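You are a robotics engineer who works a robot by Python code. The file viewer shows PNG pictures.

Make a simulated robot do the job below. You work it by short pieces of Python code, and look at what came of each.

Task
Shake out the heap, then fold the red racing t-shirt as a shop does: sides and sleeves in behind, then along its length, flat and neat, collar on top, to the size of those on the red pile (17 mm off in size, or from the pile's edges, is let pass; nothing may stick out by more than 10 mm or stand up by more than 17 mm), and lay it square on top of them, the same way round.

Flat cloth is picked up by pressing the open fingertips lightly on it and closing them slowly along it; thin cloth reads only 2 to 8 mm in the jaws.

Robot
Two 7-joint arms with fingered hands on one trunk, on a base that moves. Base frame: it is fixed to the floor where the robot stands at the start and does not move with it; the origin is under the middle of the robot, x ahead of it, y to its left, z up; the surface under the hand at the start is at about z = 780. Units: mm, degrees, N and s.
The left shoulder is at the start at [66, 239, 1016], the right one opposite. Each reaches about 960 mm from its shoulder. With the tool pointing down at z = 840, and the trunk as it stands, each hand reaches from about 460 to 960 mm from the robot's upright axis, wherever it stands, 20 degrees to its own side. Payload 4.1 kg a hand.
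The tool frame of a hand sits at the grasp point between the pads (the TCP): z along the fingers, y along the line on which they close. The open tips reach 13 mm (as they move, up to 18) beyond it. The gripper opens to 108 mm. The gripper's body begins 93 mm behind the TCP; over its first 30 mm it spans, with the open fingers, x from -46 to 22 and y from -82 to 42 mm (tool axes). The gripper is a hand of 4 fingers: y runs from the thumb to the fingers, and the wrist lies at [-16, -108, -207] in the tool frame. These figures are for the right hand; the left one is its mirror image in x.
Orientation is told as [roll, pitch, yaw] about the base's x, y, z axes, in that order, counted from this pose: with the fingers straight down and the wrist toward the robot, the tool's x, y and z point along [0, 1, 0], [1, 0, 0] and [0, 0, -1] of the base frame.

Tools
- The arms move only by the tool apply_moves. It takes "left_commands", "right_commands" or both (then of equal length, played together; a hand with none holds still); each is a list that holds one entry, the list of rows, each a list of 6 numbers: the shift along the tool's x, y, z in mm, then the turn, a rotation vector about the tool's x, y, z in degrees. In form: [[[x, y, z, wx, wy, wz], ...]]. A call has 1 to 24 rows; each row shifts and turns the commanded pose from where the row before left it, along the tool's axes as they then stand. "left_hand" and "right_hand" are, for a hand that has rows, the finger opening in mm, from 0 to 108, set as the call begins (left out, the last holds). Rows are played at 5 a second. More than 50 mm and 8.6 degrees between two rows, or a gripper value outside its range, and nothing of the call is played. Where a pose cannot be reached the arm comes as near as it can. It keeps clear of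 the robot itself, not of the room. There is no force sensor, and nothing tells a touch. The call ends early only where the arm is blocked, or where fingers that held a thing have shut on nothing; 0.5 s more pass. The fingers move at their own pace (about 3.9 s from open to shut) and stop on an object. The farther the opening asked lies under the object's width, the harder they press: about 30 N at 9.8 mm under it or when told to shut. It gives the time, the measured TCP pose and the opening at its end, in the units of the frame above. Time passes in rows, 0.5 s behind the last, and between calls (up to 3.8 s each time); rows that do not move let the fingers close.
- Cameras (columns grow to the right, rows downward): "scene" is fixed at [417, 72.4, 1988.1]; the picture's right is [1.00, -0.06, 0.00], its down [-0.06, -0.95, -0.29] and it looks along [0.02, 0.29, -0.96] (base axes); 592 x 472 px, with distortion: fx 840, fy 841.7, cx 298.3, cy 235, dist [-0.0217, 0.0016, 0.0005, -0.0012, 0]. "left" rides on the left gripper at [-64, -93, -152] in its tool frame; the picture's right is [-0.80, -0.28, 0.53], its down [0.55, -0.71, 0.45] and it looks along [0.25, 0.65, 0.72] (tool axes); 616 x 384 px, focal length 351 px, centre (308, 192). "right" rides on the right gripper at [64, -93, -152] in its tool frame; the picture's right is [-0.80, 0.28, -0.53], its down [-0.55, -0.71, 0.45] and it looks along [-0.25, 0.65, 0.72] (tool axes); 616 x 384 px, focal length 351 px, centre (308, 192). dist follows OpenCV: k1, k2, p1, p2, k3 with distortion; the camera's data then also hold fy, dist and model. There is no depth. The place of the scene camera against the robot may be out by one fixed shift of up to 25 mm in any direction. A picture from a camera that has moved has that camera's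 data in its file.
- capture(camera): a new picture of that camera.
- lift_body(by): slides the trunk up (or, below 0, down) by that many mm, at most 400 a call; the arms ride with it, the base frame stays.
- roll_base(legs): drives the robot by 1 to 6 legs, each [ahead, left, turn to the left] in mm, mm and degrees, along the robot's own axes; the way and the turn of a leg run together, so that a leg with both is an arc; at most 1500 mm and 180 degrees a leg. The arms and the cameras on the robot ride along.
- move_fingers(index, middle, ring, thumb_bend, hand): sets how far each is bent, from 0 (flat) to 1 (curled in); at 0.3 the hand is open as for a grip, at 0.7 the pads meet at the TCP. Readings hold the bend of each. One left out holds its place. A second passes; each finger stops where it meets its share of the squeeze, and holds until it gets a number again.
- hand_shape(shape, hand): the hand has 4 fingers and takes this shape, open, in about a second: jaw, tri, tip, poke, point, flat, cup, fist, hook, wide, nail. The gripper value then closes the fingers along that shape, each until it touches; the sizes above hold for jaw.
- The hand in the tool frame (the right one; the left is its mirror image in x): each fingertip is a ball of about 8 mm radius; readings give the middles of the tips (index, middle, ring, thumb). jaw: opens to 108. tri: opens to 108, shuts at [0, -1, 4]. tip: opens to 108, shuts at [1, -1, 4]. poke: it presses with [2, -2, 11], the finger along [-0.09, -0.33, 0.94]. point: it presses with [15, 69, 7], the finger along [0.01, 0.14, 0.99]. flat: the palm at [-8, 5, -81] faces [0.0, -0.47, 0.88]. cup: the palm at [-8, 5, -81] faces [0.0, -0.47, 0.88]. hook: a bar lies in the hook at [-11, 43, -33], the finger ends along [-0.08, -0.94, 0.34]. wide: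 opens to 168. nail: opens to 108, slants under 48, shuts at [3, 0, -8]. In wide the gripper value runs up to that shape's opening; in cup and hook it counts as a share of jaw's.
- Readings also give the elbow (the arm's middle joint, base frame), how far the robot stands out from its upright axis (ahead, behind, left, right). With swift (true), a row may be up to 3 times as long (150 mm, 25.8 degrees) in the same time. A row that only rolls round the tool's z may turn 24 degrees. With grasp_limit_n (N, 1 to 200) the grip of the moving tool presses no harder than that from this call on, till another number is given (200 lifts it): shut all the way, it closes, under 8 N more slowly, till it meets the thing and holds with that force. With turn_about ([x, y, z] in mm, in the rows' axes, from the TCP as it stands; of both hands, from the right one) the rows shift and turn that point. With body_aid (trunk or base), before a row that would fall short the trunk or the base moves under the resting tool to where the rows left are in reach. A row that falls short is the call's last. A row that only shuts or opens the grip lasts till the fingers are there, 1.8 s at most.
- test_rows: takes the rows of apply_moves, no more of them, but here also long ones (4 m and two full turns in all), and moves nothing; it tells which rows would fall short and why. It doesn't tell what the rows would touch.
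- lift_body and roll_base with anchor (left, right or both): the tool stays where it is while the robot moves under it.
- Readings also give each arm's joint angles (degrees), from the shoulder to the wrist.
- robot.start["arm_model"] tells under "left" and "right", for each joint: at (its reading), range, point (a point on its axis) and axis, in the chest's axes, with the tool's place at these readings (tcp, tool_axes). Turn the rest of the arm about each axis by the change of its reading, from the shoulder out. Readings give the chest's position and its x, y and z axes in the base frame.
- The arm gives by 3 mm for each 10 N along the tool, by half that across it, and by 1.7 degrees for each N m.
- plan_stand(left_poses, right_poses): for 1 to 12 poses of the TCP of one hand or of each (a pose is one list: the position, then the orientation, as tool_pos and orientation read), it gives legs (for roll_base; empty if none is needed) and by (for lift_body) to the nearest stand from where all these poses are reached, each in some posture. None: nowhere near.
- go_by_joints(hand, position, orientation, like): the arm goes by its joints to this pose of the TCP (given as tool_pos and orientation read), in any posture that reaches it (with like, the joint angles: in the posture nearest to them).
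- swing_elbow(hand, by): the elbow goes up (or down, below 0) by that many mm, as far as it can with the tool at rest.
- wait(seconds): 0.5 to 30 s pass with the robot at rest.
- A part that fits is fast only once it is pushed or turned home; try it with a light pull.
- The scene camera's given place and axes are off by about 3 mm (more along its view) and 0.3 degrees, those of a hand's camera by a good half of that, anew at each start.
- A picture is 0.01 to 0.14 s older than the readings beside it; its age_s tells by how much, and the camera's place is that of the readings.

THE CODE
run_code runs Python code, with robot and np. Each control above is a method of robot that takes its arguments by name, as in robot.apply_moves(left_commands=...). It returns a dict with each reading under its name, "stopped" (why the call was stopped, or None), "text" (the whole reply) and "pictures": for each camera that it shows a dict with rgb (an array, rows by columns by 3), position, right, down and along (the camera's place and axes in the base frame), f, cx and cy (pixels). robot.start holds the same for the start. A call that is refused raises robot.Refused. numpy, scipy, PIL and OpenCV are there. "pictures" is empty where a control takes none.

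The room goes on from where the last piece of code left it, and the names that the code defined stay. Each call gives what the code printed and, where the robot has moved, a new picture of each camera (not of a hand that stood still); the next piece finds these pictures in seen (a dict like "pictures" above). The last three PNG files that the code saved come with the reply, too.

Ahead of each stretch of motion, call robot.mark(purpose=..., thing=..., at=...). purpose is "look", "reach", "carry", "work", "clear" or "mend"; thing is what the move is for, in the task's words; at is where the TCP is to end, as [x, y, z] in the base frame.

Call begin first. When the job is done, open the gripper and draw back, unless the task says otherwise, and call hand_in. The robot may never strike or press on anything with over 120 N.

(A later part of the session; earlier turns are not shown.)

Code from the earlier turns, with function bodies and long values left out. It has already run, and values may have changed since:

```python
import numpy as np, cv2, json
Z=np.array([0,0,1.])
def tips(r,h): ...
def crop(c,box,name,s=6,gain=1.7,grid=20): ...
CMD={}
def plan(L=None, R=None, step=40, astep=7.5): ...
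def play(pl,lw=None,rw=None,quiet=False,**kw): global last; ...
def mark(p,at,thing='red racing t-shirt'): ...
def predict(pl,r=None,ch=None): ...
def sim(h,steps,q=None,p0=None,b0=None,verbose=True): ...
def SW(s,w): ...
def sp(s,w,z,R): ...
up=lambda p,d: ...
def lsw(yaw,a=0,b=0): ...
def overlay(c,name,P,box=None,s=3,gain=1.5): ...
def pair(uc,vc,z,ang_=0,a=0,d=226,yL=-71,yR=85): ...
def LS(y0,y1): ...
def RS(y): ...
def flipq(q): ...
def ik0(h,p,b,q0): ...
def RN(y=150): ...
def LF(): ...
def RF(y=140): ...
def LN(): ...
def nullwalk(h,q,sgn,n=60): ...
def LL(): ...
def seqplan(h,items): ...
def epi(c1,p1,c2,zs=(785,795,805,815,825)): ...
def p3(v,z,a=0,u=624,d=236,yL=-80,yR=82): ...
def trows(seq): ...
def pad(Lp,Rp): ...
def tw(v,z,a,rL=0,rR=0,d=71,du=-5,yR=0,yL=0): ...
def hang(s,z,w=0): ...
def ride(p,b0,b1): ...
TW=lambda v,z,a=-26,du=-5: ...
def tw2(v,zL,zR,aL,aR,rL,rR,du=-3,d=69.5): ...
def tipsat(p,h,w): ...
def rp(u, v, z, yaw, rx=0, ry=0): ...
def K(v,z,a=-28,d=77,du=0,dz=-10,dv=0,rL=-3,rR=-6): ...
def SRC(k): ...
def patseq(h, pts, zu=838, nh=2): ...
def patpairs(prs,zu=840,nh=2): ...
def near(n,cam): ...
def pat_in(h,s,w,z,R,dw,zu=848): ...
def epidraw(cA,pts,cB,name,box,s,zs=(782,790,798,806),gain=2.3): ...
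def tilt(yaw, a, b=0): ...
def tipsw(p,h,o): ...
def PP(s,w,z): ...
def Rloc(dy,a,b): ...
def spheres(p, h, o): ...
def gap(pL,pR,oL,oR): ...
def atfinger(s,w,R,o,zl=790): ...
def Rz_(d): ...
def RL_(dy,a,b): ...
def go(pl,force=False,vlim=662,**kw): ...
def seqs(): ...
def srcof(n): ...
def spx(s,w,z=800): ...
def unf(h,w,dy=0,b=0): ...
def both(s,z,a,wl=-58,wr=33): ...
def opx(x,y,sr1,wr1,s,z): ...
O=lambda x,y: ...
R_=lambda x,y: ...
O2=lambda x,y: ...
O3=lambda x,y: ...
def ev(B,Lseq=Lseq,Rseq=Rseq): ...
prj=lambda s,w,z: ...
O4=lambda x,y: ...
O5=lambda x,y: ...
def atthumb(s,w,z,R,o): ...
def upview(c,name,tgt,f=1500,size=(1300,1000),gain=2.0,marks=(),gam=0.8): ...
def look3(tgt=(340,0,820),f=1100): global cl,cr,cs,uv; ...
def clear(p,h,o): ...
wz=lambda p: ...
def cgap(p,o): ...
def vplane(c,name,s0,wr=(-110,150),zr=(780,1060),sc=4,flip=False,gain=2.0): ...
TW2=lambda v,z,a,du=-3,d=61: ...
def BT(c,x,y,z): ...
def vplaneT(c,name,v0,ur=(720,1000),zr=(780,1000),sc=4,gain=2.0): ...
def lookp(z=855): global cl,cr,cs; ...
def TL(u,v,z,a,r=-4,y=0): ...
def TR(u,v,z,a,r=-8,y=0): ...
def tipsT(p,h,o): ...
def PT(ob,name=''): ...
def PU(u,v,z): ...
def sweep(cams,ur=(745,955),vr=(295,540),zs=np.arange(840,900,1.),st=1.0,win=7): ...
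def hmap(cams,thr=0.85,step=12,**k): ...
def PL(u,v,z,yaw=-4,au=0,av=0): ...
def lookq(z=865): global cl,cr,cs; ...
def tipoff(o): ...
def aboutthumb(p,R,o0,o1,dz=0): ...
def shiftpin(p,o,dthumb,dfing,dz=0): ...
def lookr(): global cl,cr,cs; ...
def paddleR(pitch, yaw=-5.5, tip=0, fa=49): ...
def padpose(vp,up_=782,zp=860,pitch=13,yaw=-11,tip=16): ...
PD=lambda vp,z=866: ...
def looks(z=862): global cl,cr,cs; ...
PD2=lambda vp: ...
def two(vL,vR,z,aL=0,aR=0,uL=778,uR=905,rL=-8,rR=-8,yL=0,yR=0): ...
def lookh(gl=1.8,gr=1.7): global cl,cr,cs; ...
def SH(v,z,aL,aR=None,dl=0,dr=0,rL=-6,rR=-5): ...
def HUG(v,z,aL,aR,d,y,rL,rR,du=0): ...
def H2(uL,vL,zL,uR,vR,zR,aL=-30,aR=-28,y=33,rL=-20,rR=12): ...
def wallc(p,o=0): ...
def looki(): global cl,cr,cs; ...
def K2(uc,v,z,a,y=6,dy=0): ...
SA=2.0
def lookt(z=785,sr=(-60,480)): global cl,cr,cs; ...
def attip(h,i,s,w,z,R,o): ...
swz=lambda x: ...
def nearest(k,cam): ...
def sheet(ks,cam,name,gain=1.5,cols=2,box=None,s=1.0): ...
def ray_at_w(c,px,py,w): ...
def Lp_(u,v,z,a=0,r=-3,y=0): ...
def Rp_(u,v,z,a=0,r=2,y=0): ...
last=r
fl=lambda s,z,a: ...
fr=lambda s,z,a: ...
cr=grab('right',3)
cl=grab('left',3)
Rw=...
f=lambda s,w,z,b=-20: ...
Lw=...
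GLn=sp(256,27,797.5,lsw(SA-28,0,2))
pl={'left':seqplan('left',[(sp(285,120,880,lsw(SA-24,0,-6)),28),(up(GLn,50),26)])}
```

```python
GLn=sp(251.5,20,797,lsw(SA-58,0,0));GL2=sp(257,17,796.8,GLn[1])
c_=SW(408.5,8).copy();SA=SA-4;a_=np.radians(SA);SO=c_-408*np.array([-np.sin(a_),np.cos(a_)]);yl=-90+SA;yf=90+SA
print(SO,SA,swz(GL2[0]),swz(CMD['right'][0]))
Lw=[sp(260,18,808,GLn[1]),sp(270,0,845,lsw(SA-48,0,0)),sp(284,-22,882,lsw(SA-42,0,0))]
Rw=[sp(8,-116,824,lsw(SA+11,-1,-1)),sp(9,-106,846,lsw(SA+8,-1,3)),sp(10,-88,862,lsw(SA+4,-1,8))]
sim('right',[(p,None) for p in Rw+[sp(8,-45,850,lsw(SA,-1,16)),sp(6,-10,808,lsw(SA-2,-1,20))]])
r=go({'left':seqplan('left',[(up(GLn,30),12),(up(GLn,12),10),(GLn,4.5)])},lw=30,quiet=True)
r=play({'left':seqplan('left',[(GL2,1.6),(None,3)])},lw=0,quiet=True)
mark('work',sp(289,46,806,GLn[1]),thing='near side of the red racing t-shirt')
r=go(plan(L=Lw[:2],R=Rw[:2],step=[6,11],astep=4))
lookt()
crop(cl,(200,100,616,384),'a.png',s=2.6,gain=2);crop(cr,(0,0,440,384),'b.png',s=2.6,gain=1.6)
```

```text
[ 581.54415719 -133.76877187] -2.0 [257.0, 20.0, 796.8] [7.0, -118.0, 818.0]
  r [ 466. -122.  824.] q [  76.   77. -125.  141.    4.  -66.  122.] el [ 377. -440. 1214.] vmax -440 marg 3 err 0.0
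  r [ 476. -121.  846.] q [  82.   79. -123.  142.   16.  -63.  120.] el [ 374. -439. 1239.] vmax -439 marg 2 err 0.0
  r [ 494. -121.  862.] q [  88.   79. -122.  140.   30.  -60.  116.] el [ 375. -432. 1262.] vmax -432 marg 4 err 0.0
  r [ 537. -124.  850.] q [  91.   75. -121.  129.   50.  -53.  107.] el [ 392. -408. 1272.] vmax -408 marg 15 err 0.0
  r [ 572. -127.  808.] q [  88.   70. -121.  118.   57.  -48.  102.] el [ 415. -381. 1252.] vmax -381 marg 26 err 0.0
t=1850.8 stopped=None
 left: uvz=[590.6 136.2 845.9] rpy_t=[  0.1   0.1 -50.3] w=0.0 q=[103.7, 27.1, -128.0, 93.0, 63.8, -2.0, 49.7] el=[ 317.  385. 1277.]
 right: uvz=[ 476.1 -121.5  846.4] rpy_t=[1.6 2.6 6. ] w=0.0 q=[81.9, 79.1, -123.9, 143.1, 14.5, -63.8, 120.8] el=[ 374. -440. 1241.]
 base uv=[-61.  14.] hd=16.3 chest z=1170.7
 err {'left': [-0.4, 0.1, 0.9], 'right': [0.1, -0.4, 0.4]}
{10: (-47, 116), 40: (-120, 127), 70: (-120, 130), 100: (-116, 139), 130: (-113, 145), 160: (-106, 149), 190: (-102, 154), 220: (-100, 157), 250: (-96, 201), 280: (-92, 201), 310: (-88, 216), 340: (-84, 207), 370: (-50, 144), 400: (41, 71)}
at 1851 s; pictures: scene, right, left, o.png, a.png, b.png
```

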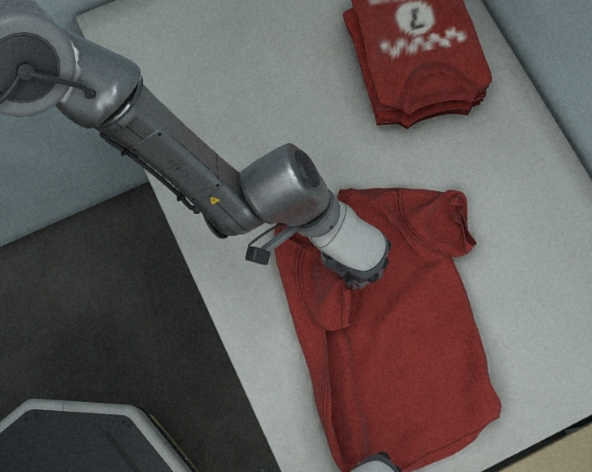

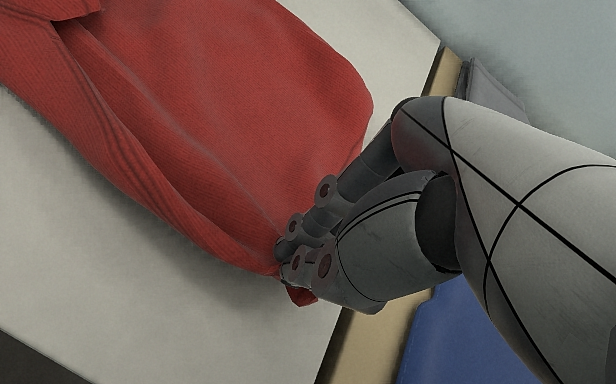

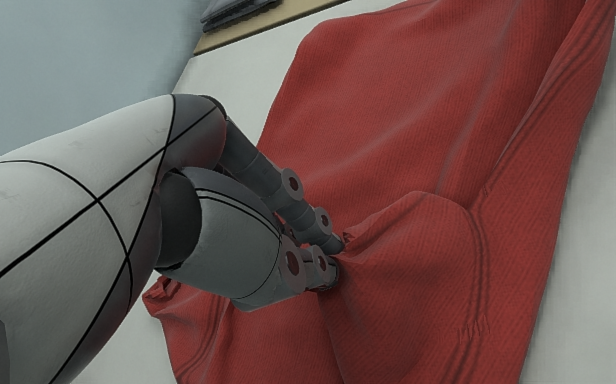

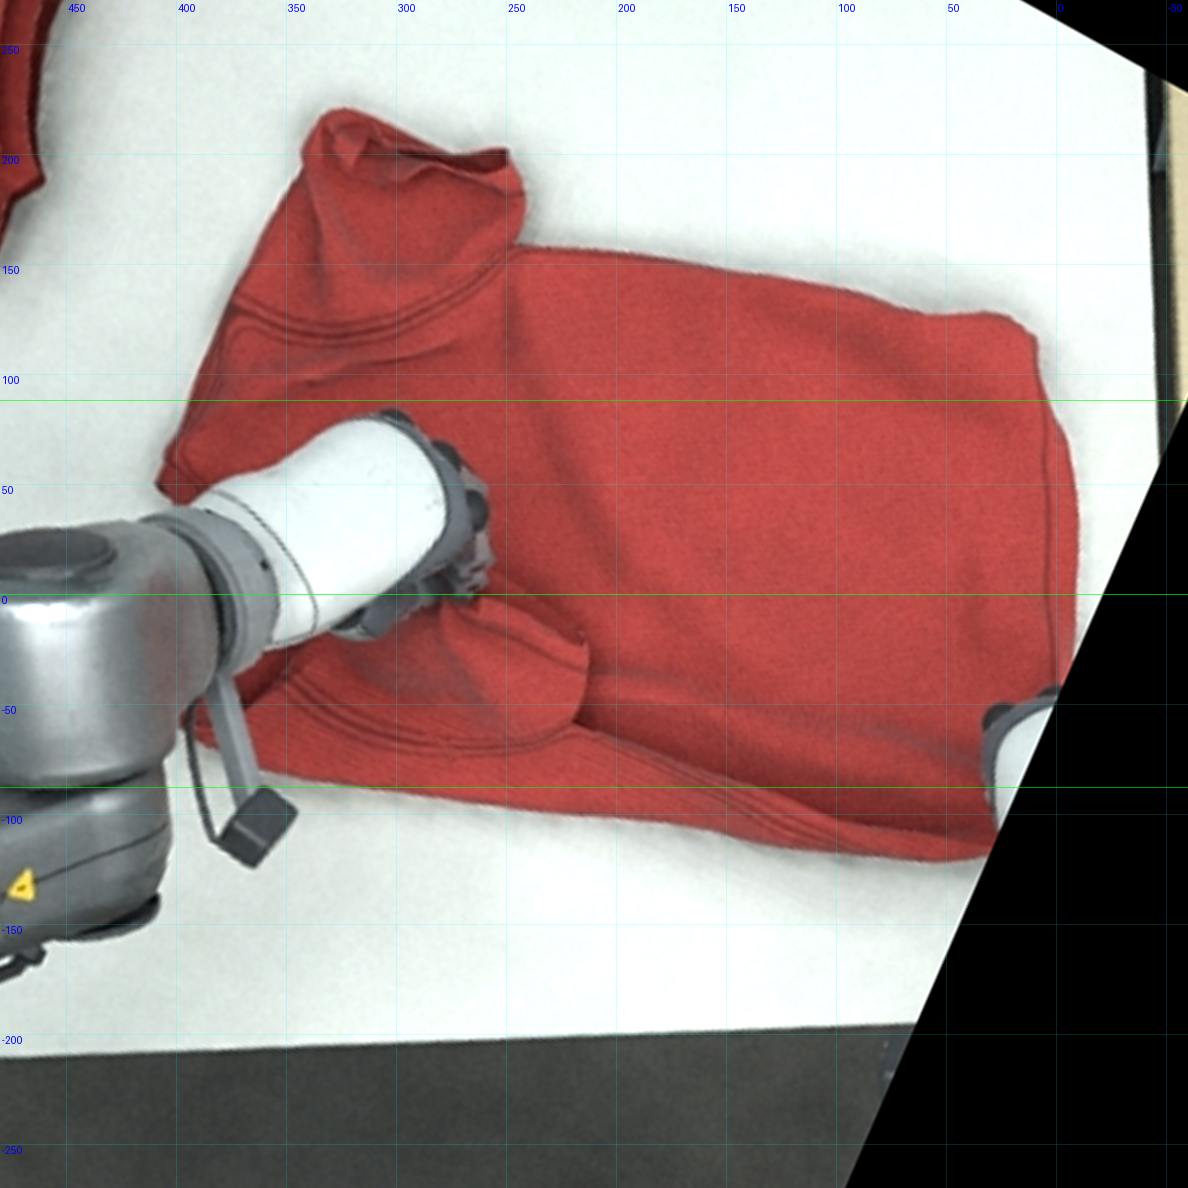

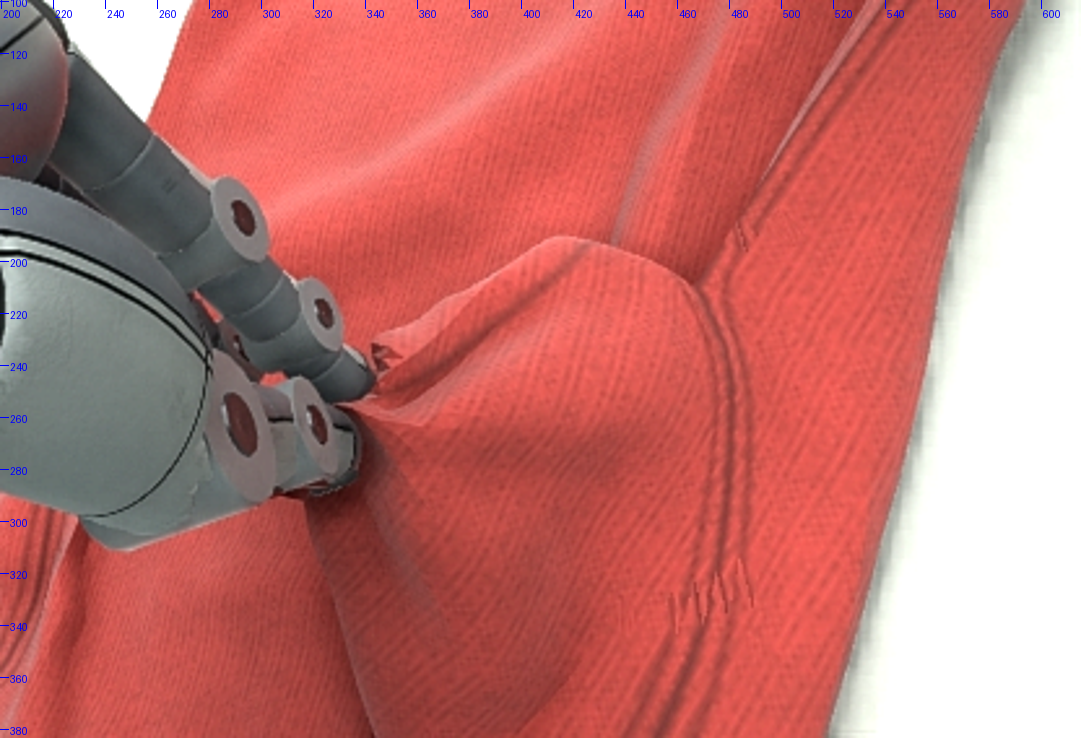

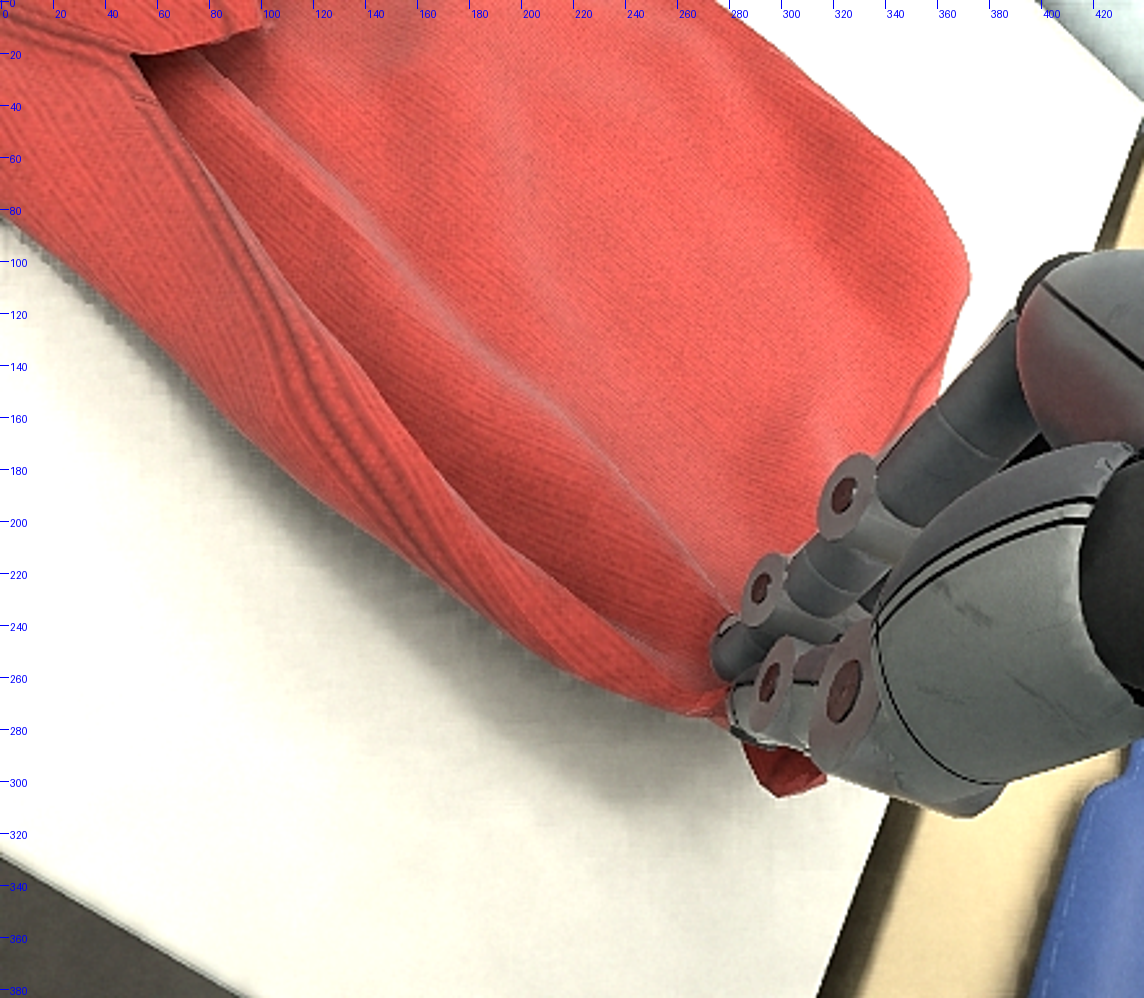

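```python
Lw=[sp(284,-12,882,lsw(SA-44,0,0)),sp(289,12,872,lsw(SA-42,0,2)),sp(290,34,845,lsw(SA-41,0,4))]
Rw=[sp(10,-84,862,lsw(SA+4,-1,8)),sp(9,-58,856,lsw(SA+2,-1,13)),sp(8,-36,838,lsw(SA,-1,17))]
r=go(plan(L=Lw,R=Rw,step=11,astep=3))
lookt()
crop(cl,(200,0,616,384),'a.png',s=2.6,gain=2);crop(cr,(0,0,440,384),'b.png',s=2.6,gain=1.6)
```

```text
t=1853.7 stopped=None
 left: uvz=[625.  155.  845.9] rpy_t=[ -2.5   2.9 -43.3] w=0.0 q=[110.3, 17.0, -145.5, 82.9, 64.4, 13.2, 68.7] el=[ 329.  316. 1297.]
 right: uvz=[ 545.7 -124.7  838.7] rpy_t=[ 1.1 16.6 -1.7] w=0.0 q=[91.6, 74.0, -122.9, 127.6, 48.9, -50.7, 107.9] el=[ 397. -402. 1273.]
 base uv=[-61.  14.] hd=16.3 chest z=1170.9
 err {'left': [-0.7, 0.1, 0.9], 'right': [-0.1, -0.2, 0.7]}
{10: (51, 116), 40: (-79, 128), 70: (-79, 130), 100: (-80, 139), 130: (-80, 145), 160: (-79, 149), 190: (-79, 154), 220: (-79, 157), 250: (-77, 201), 280: (-77, 201), 310: (-77, 216), 340: (-76, 207), 370: (-73, 144), 400: (-58, -42)}
at 1854 s; pictures: scene, right, left, o.png, a.png, b.png
```

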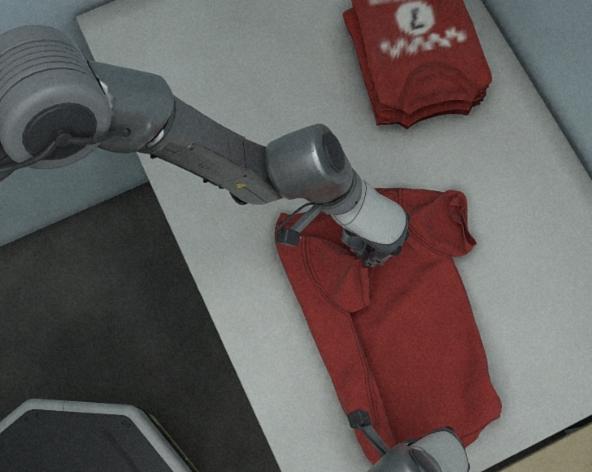

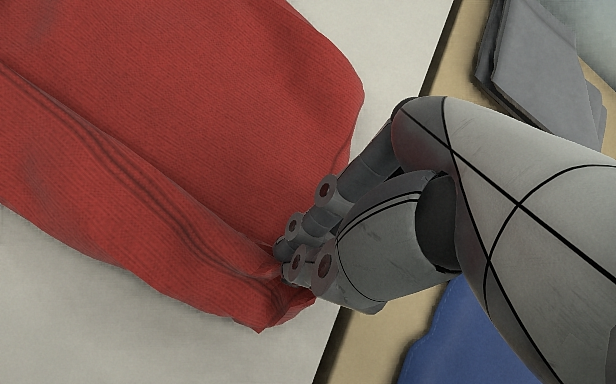

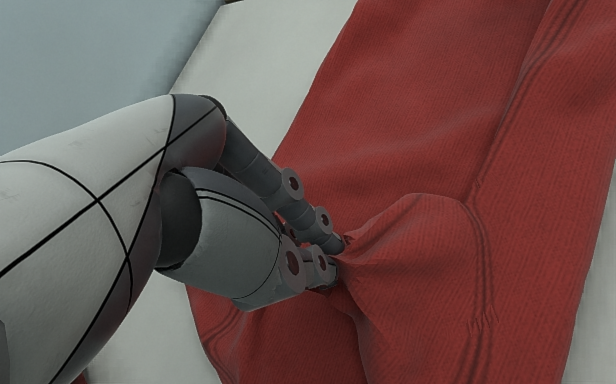

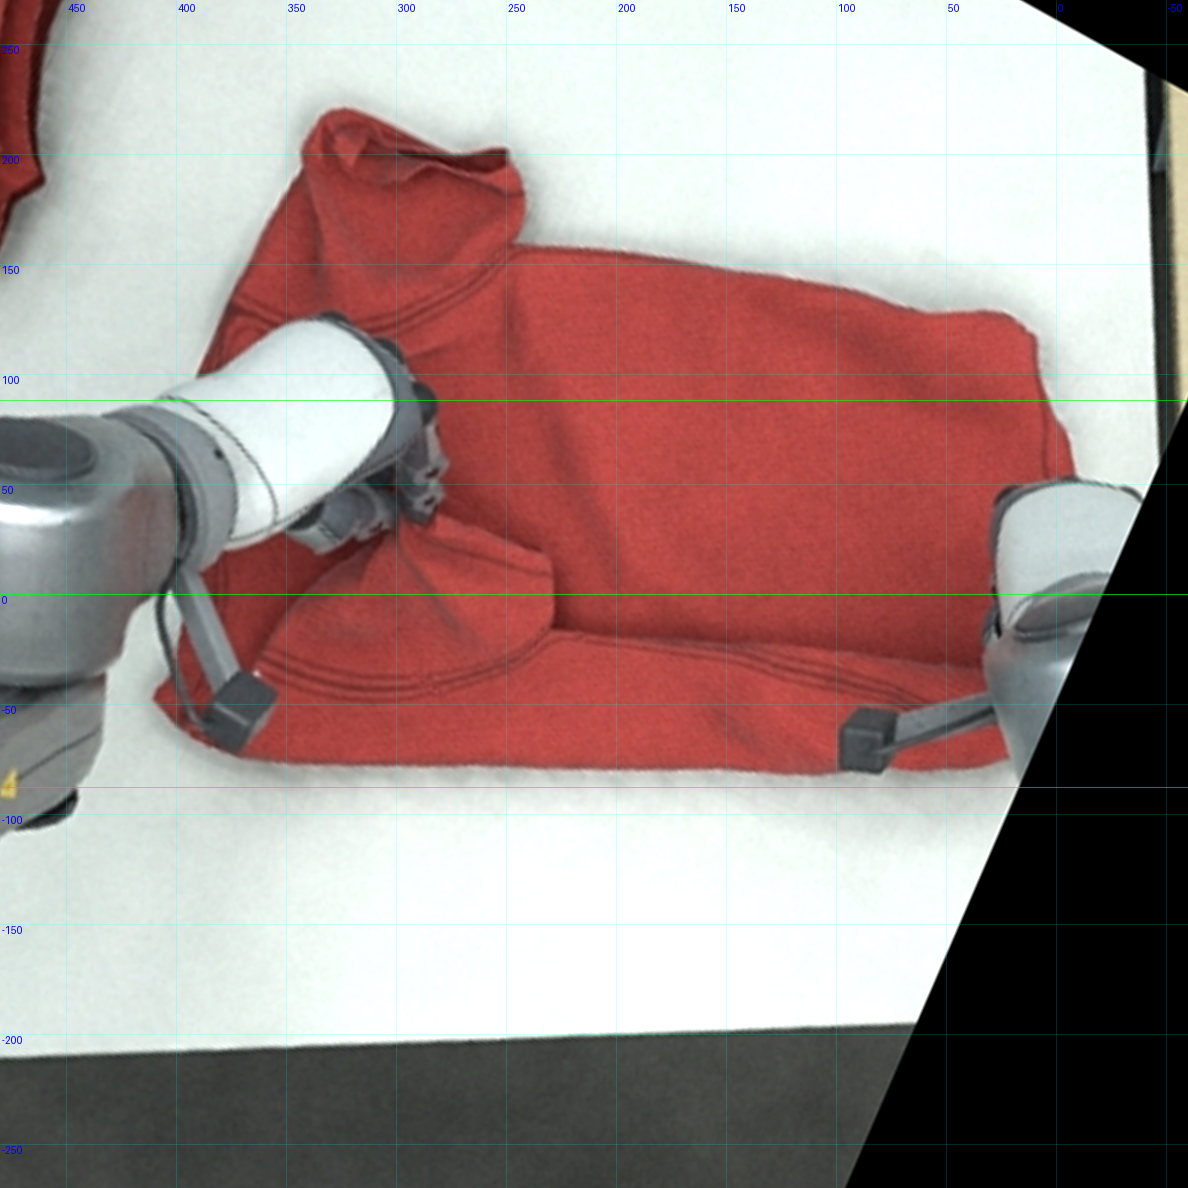

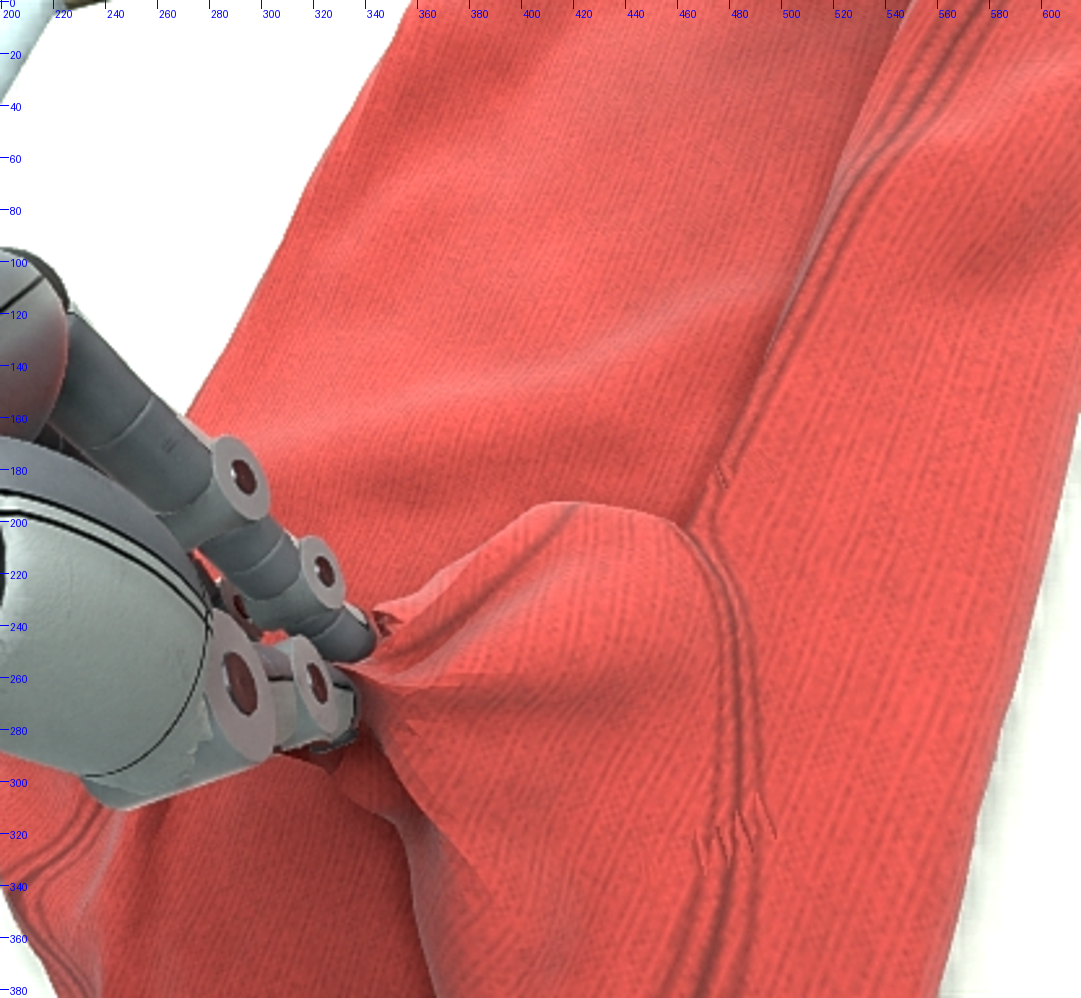

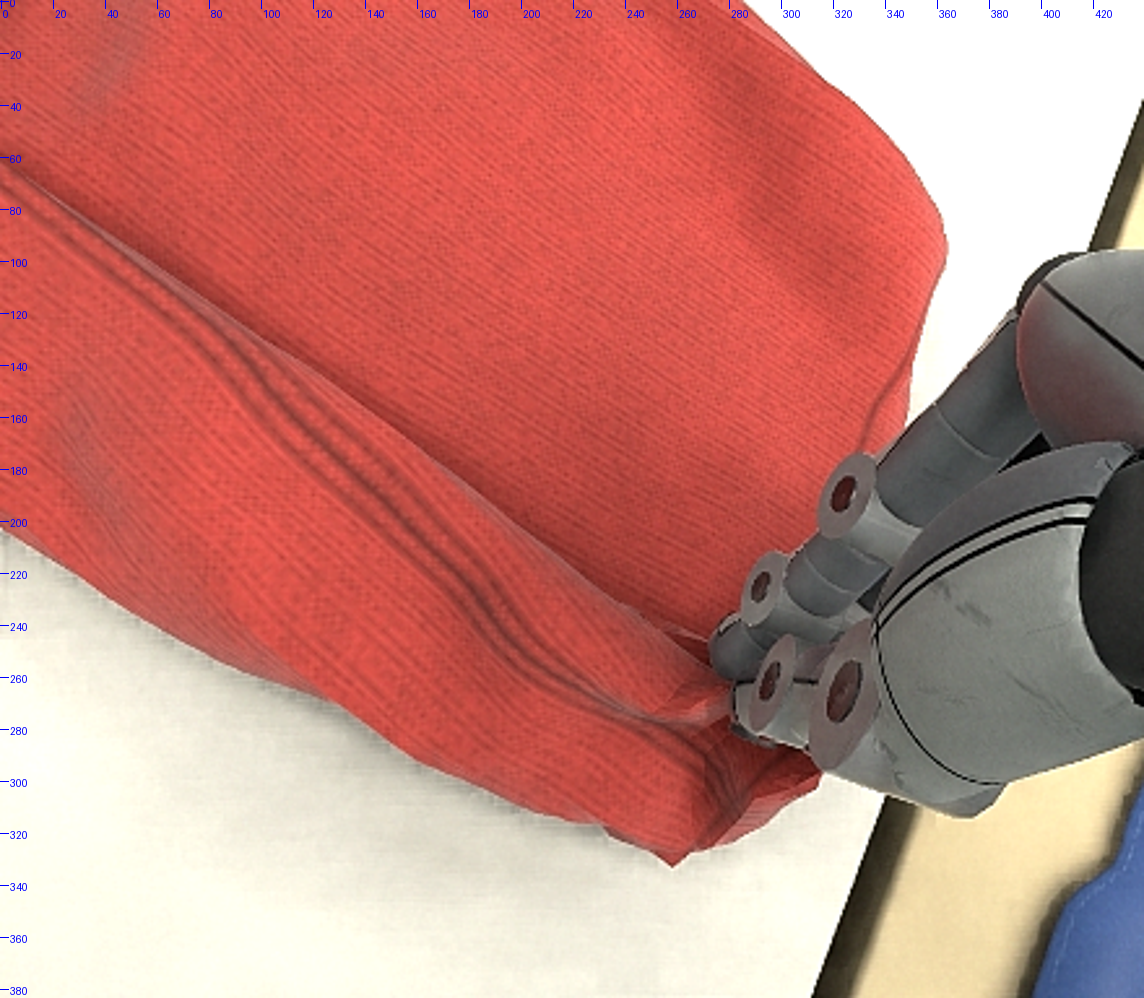

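```python
Lw=[sp(290,32,828,lsw(SA-41,0,3)),sp(289,31,808,lsw(SA-41,0,0))]
Rw=[sp(8,-31,822,lsw(SA,-1,17)),sp(7,-27,808,lsw(SA,-1,16))]
r=go(plan(L=Lw,R=Rw,step=7,astep=3))
lookt()
crop(cl,(200,0,616,384),'a.png',s=2.6,gain=2);crop(cr,(0,0,440,384),'b.png',s=2.6,gain=1.6)
```

```text
t=1856.2 stopped=None
 left: uvz=[621.9 153.9 808.1] rpy_t=[  0.4  -0.1 -42.9] w=0.0 q=[97.2, 25.3, -126.6, 84.8, 57.1, -4.6, 58.0] el=[ 324.  388. 1231.]
 right: uvz=[ 554.6 -126.5  808.1] rpy_t=[ 0.9 16.2 -2.1] w=0.0 q=[87.1, 71.8, -122.1, 124.0, 45.1, -49.5, 109.8] el=[ 406. -396. 1251.]
 base uv=[-61.  14.] hd=16.3 chest z=1170.9
 err {'left': [-0.7, -0.1, 0.1], 'right': [-0.2, -0.6, 0.1]}
{10: (53, 117), 40: (-74, 128), 70: (-76, 130), 100: (-82, 139), 130: (-81, 145), 160: (-80, 149), 190: (-80, 154), 220: (-79, 157), 250: (-79, 200), 280: (-78, 201), 310: (-79, 216), 340: (-65, 207), 370: (-75, 144), 400: (-59, 71)}
at 1862 s; pictures: scene, right, left, o.png, a.png, b.png
```

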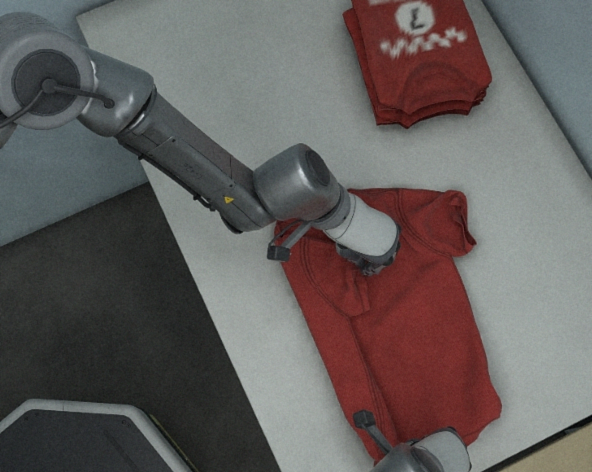

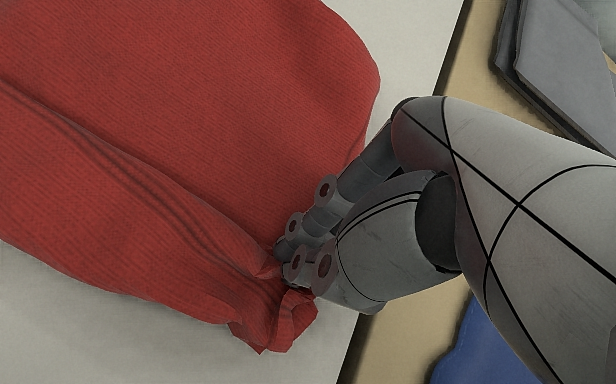

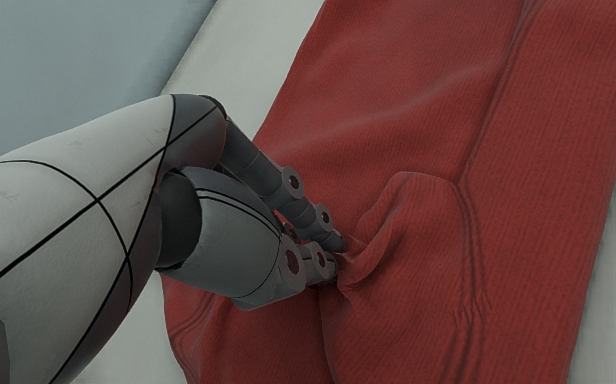

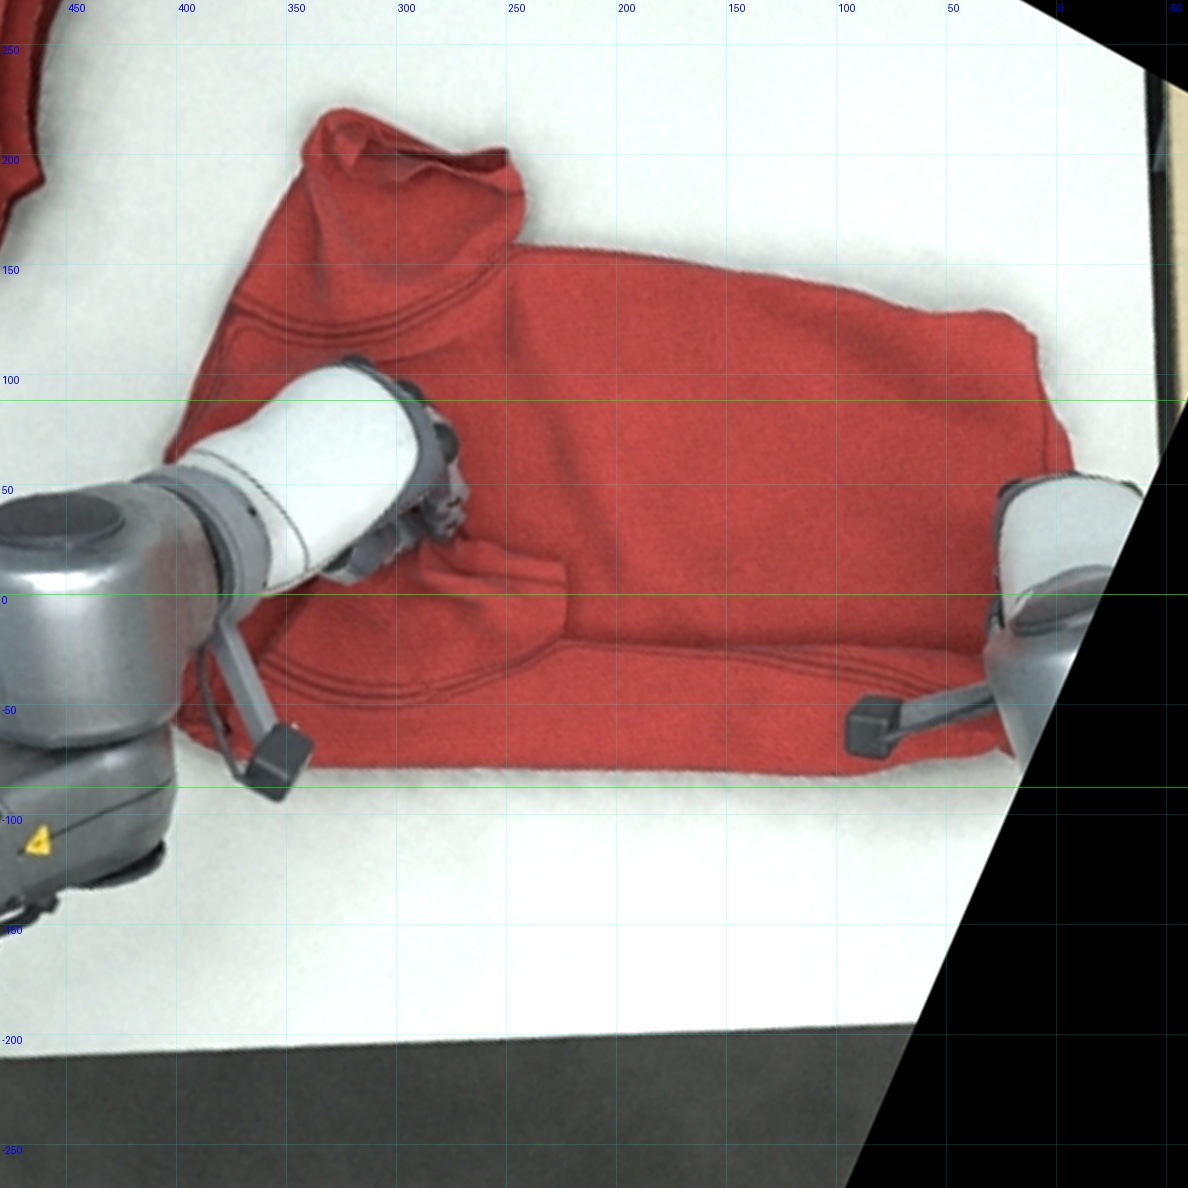

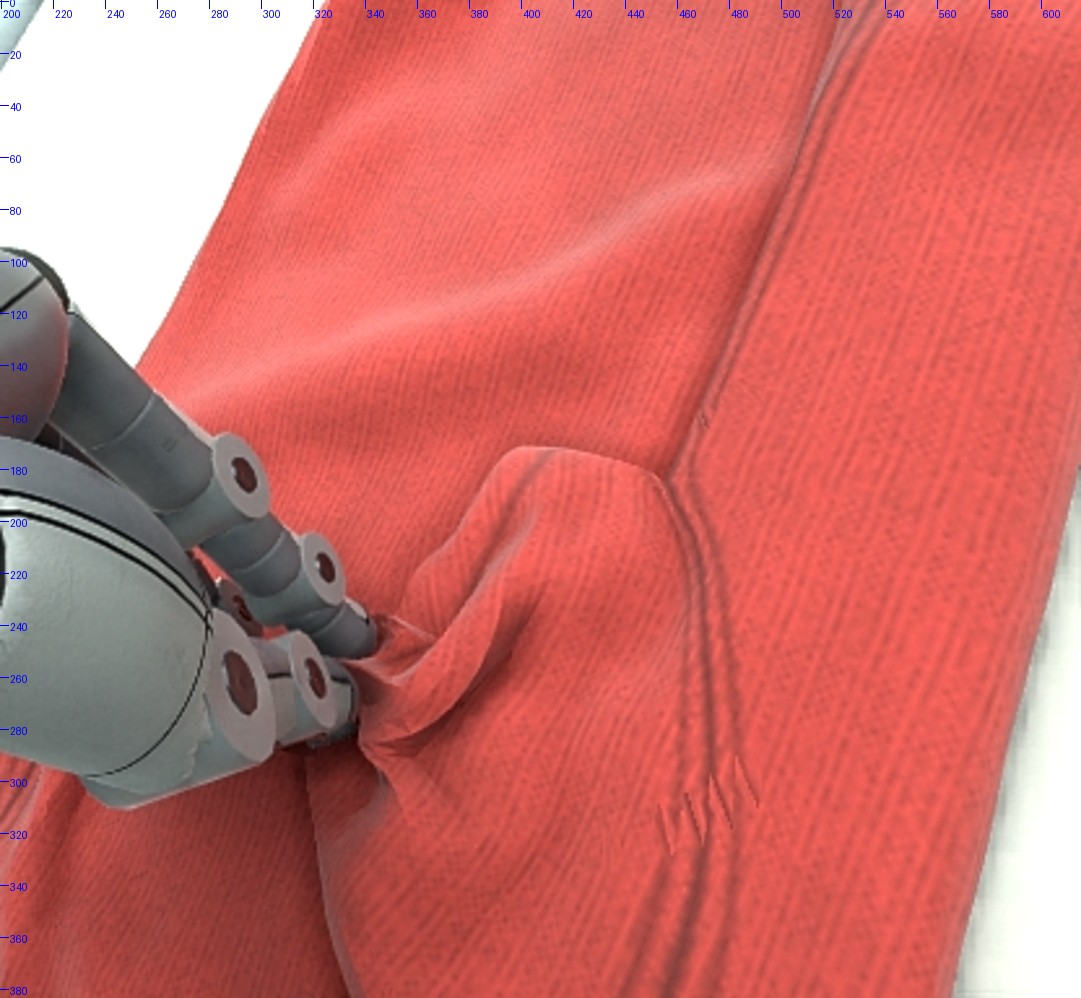

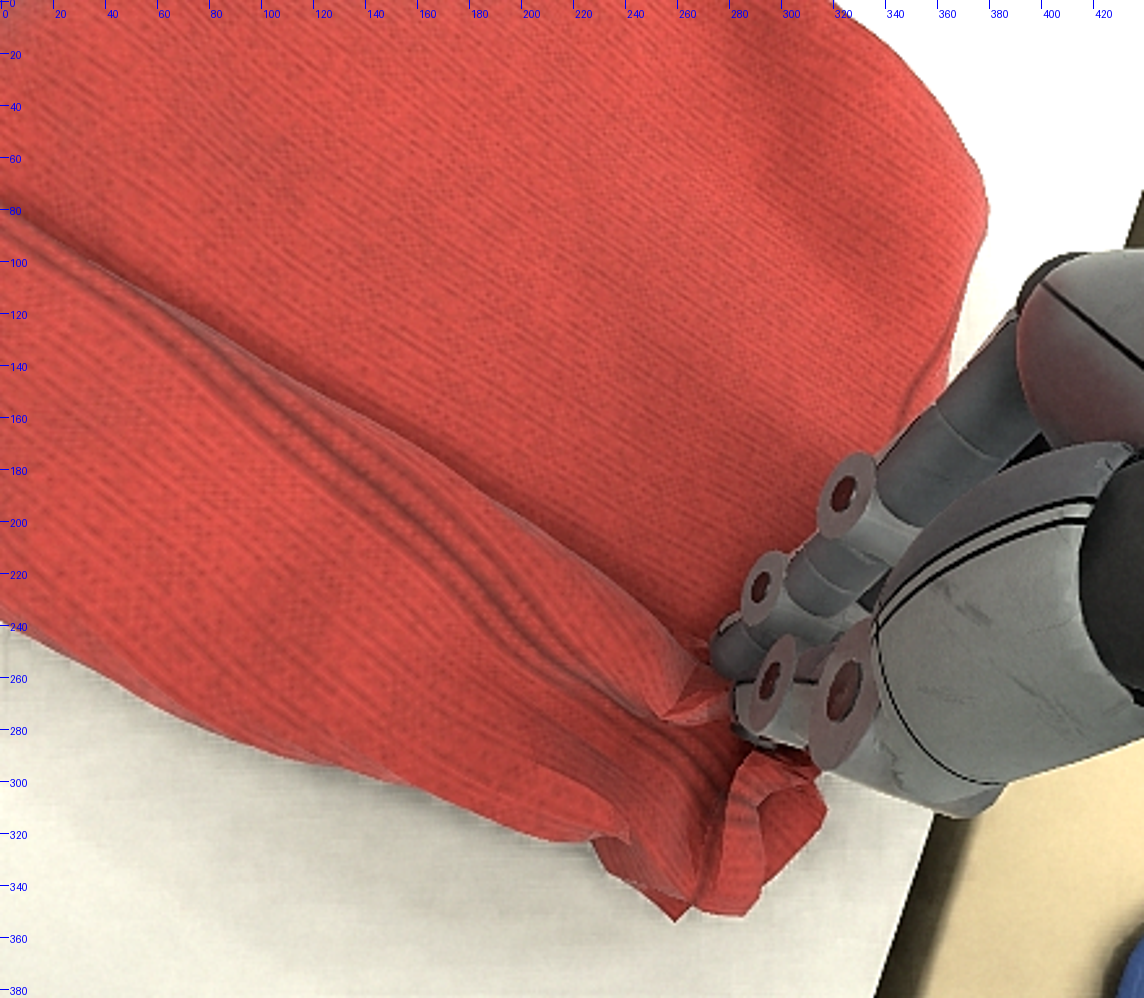

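```python
L0=CMD['left'];R0_=CMD['right']
def sh(p,dy,dz):
    y=p[1][:,1].copy();y[2]=0;y/=np.linalg.norm(y);return (p[0]+y*dy+Z*dz,p[1])
Lw=[sh(L0,d,z) for d,z in [(3,0),(7,0),(11,0),(15,0),(19,0),(23,1),(26,5),(28,14),(28,30),(28,50)]]
Rw=[sh(R0_,d,z) for d,z in [(3,1),(6,2),(9,3),(12,3),(14,4),(16,5),(18,9),(19,18),(19,33),(19,52)]]
mark('clear',Lw[-1])
r=go({'left':Lw,'right':Rw},lw=28,rw=28,quiet=True)
HL=sp(300,185,875,lsw(SA-30,0,-10));HR=sp(-25,60,885,lsw(SA+62,-4,0))
pl=plan(L=[HL],R=[HR],step=24,astep=6);predict(pl)
mark('reach',HL,thing='far sleeve and hem corner of the red racing t-shirt')
r=go(pl,vlim=645)
lookt()
crop(cl,(200,100,616,384),'a.png',s=2.8,gain=2);crop(cr,(0,0,440,384),'b.png',s=2.6,gain=1.6)
```

```text
left q [  98.    9. -147.   43.   40.   17.  102.] elbow [ 348.  292. 1193.] vmax 314.0 zmin 1193.0 err 0.0
right q [ 104.   76. -147.  104.   34.   13.   61.] elbow [ 383. -409. 1312.] vmax -406.0 zmin 1281.0 err 0.0
t=1868.1 stopped=None
 left: uvz=[776.3 159.2 876.1] rpy_t=[  5.3  -8.7 -32.5] w=28.8 q=[98.2, 9.9, -144.8, 45.4, 38.1, 15.0, 101.1] el=[ 345.  299. 1202.]
 right: uvz=[ 641.  -161.4  885.6] rpy_t=[ 1.9 -3.7 59.9] w=28.4 q=[88.3, 83.0, -110.4, 109.1, 111.2, -18.0, -17.3] el=[ 360. -446. 1274.]
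 base uv=[-61.  14.] hd=16.3 chest z=1169.9
 err {'left': [-0.6, -0.4, 1.1], 'right': [0.4, -0.5, 0.6]}
{10: (-71, 84), 40: (-74, 128), 70: (-76, 130), 100: (-82, 140), 130: (-81, 145), 160: (-80, 149), 190: (-80, 154), 220: (-79, 157), 250: (-79, 200), 280: (-79, 201), 310: (-79, 216), 340: (-78, 171), 370: (-75, 144), 400: (-59, 71)}
at 1868 s; pictures: scene, right, left, o.png, a.png, b.png
```

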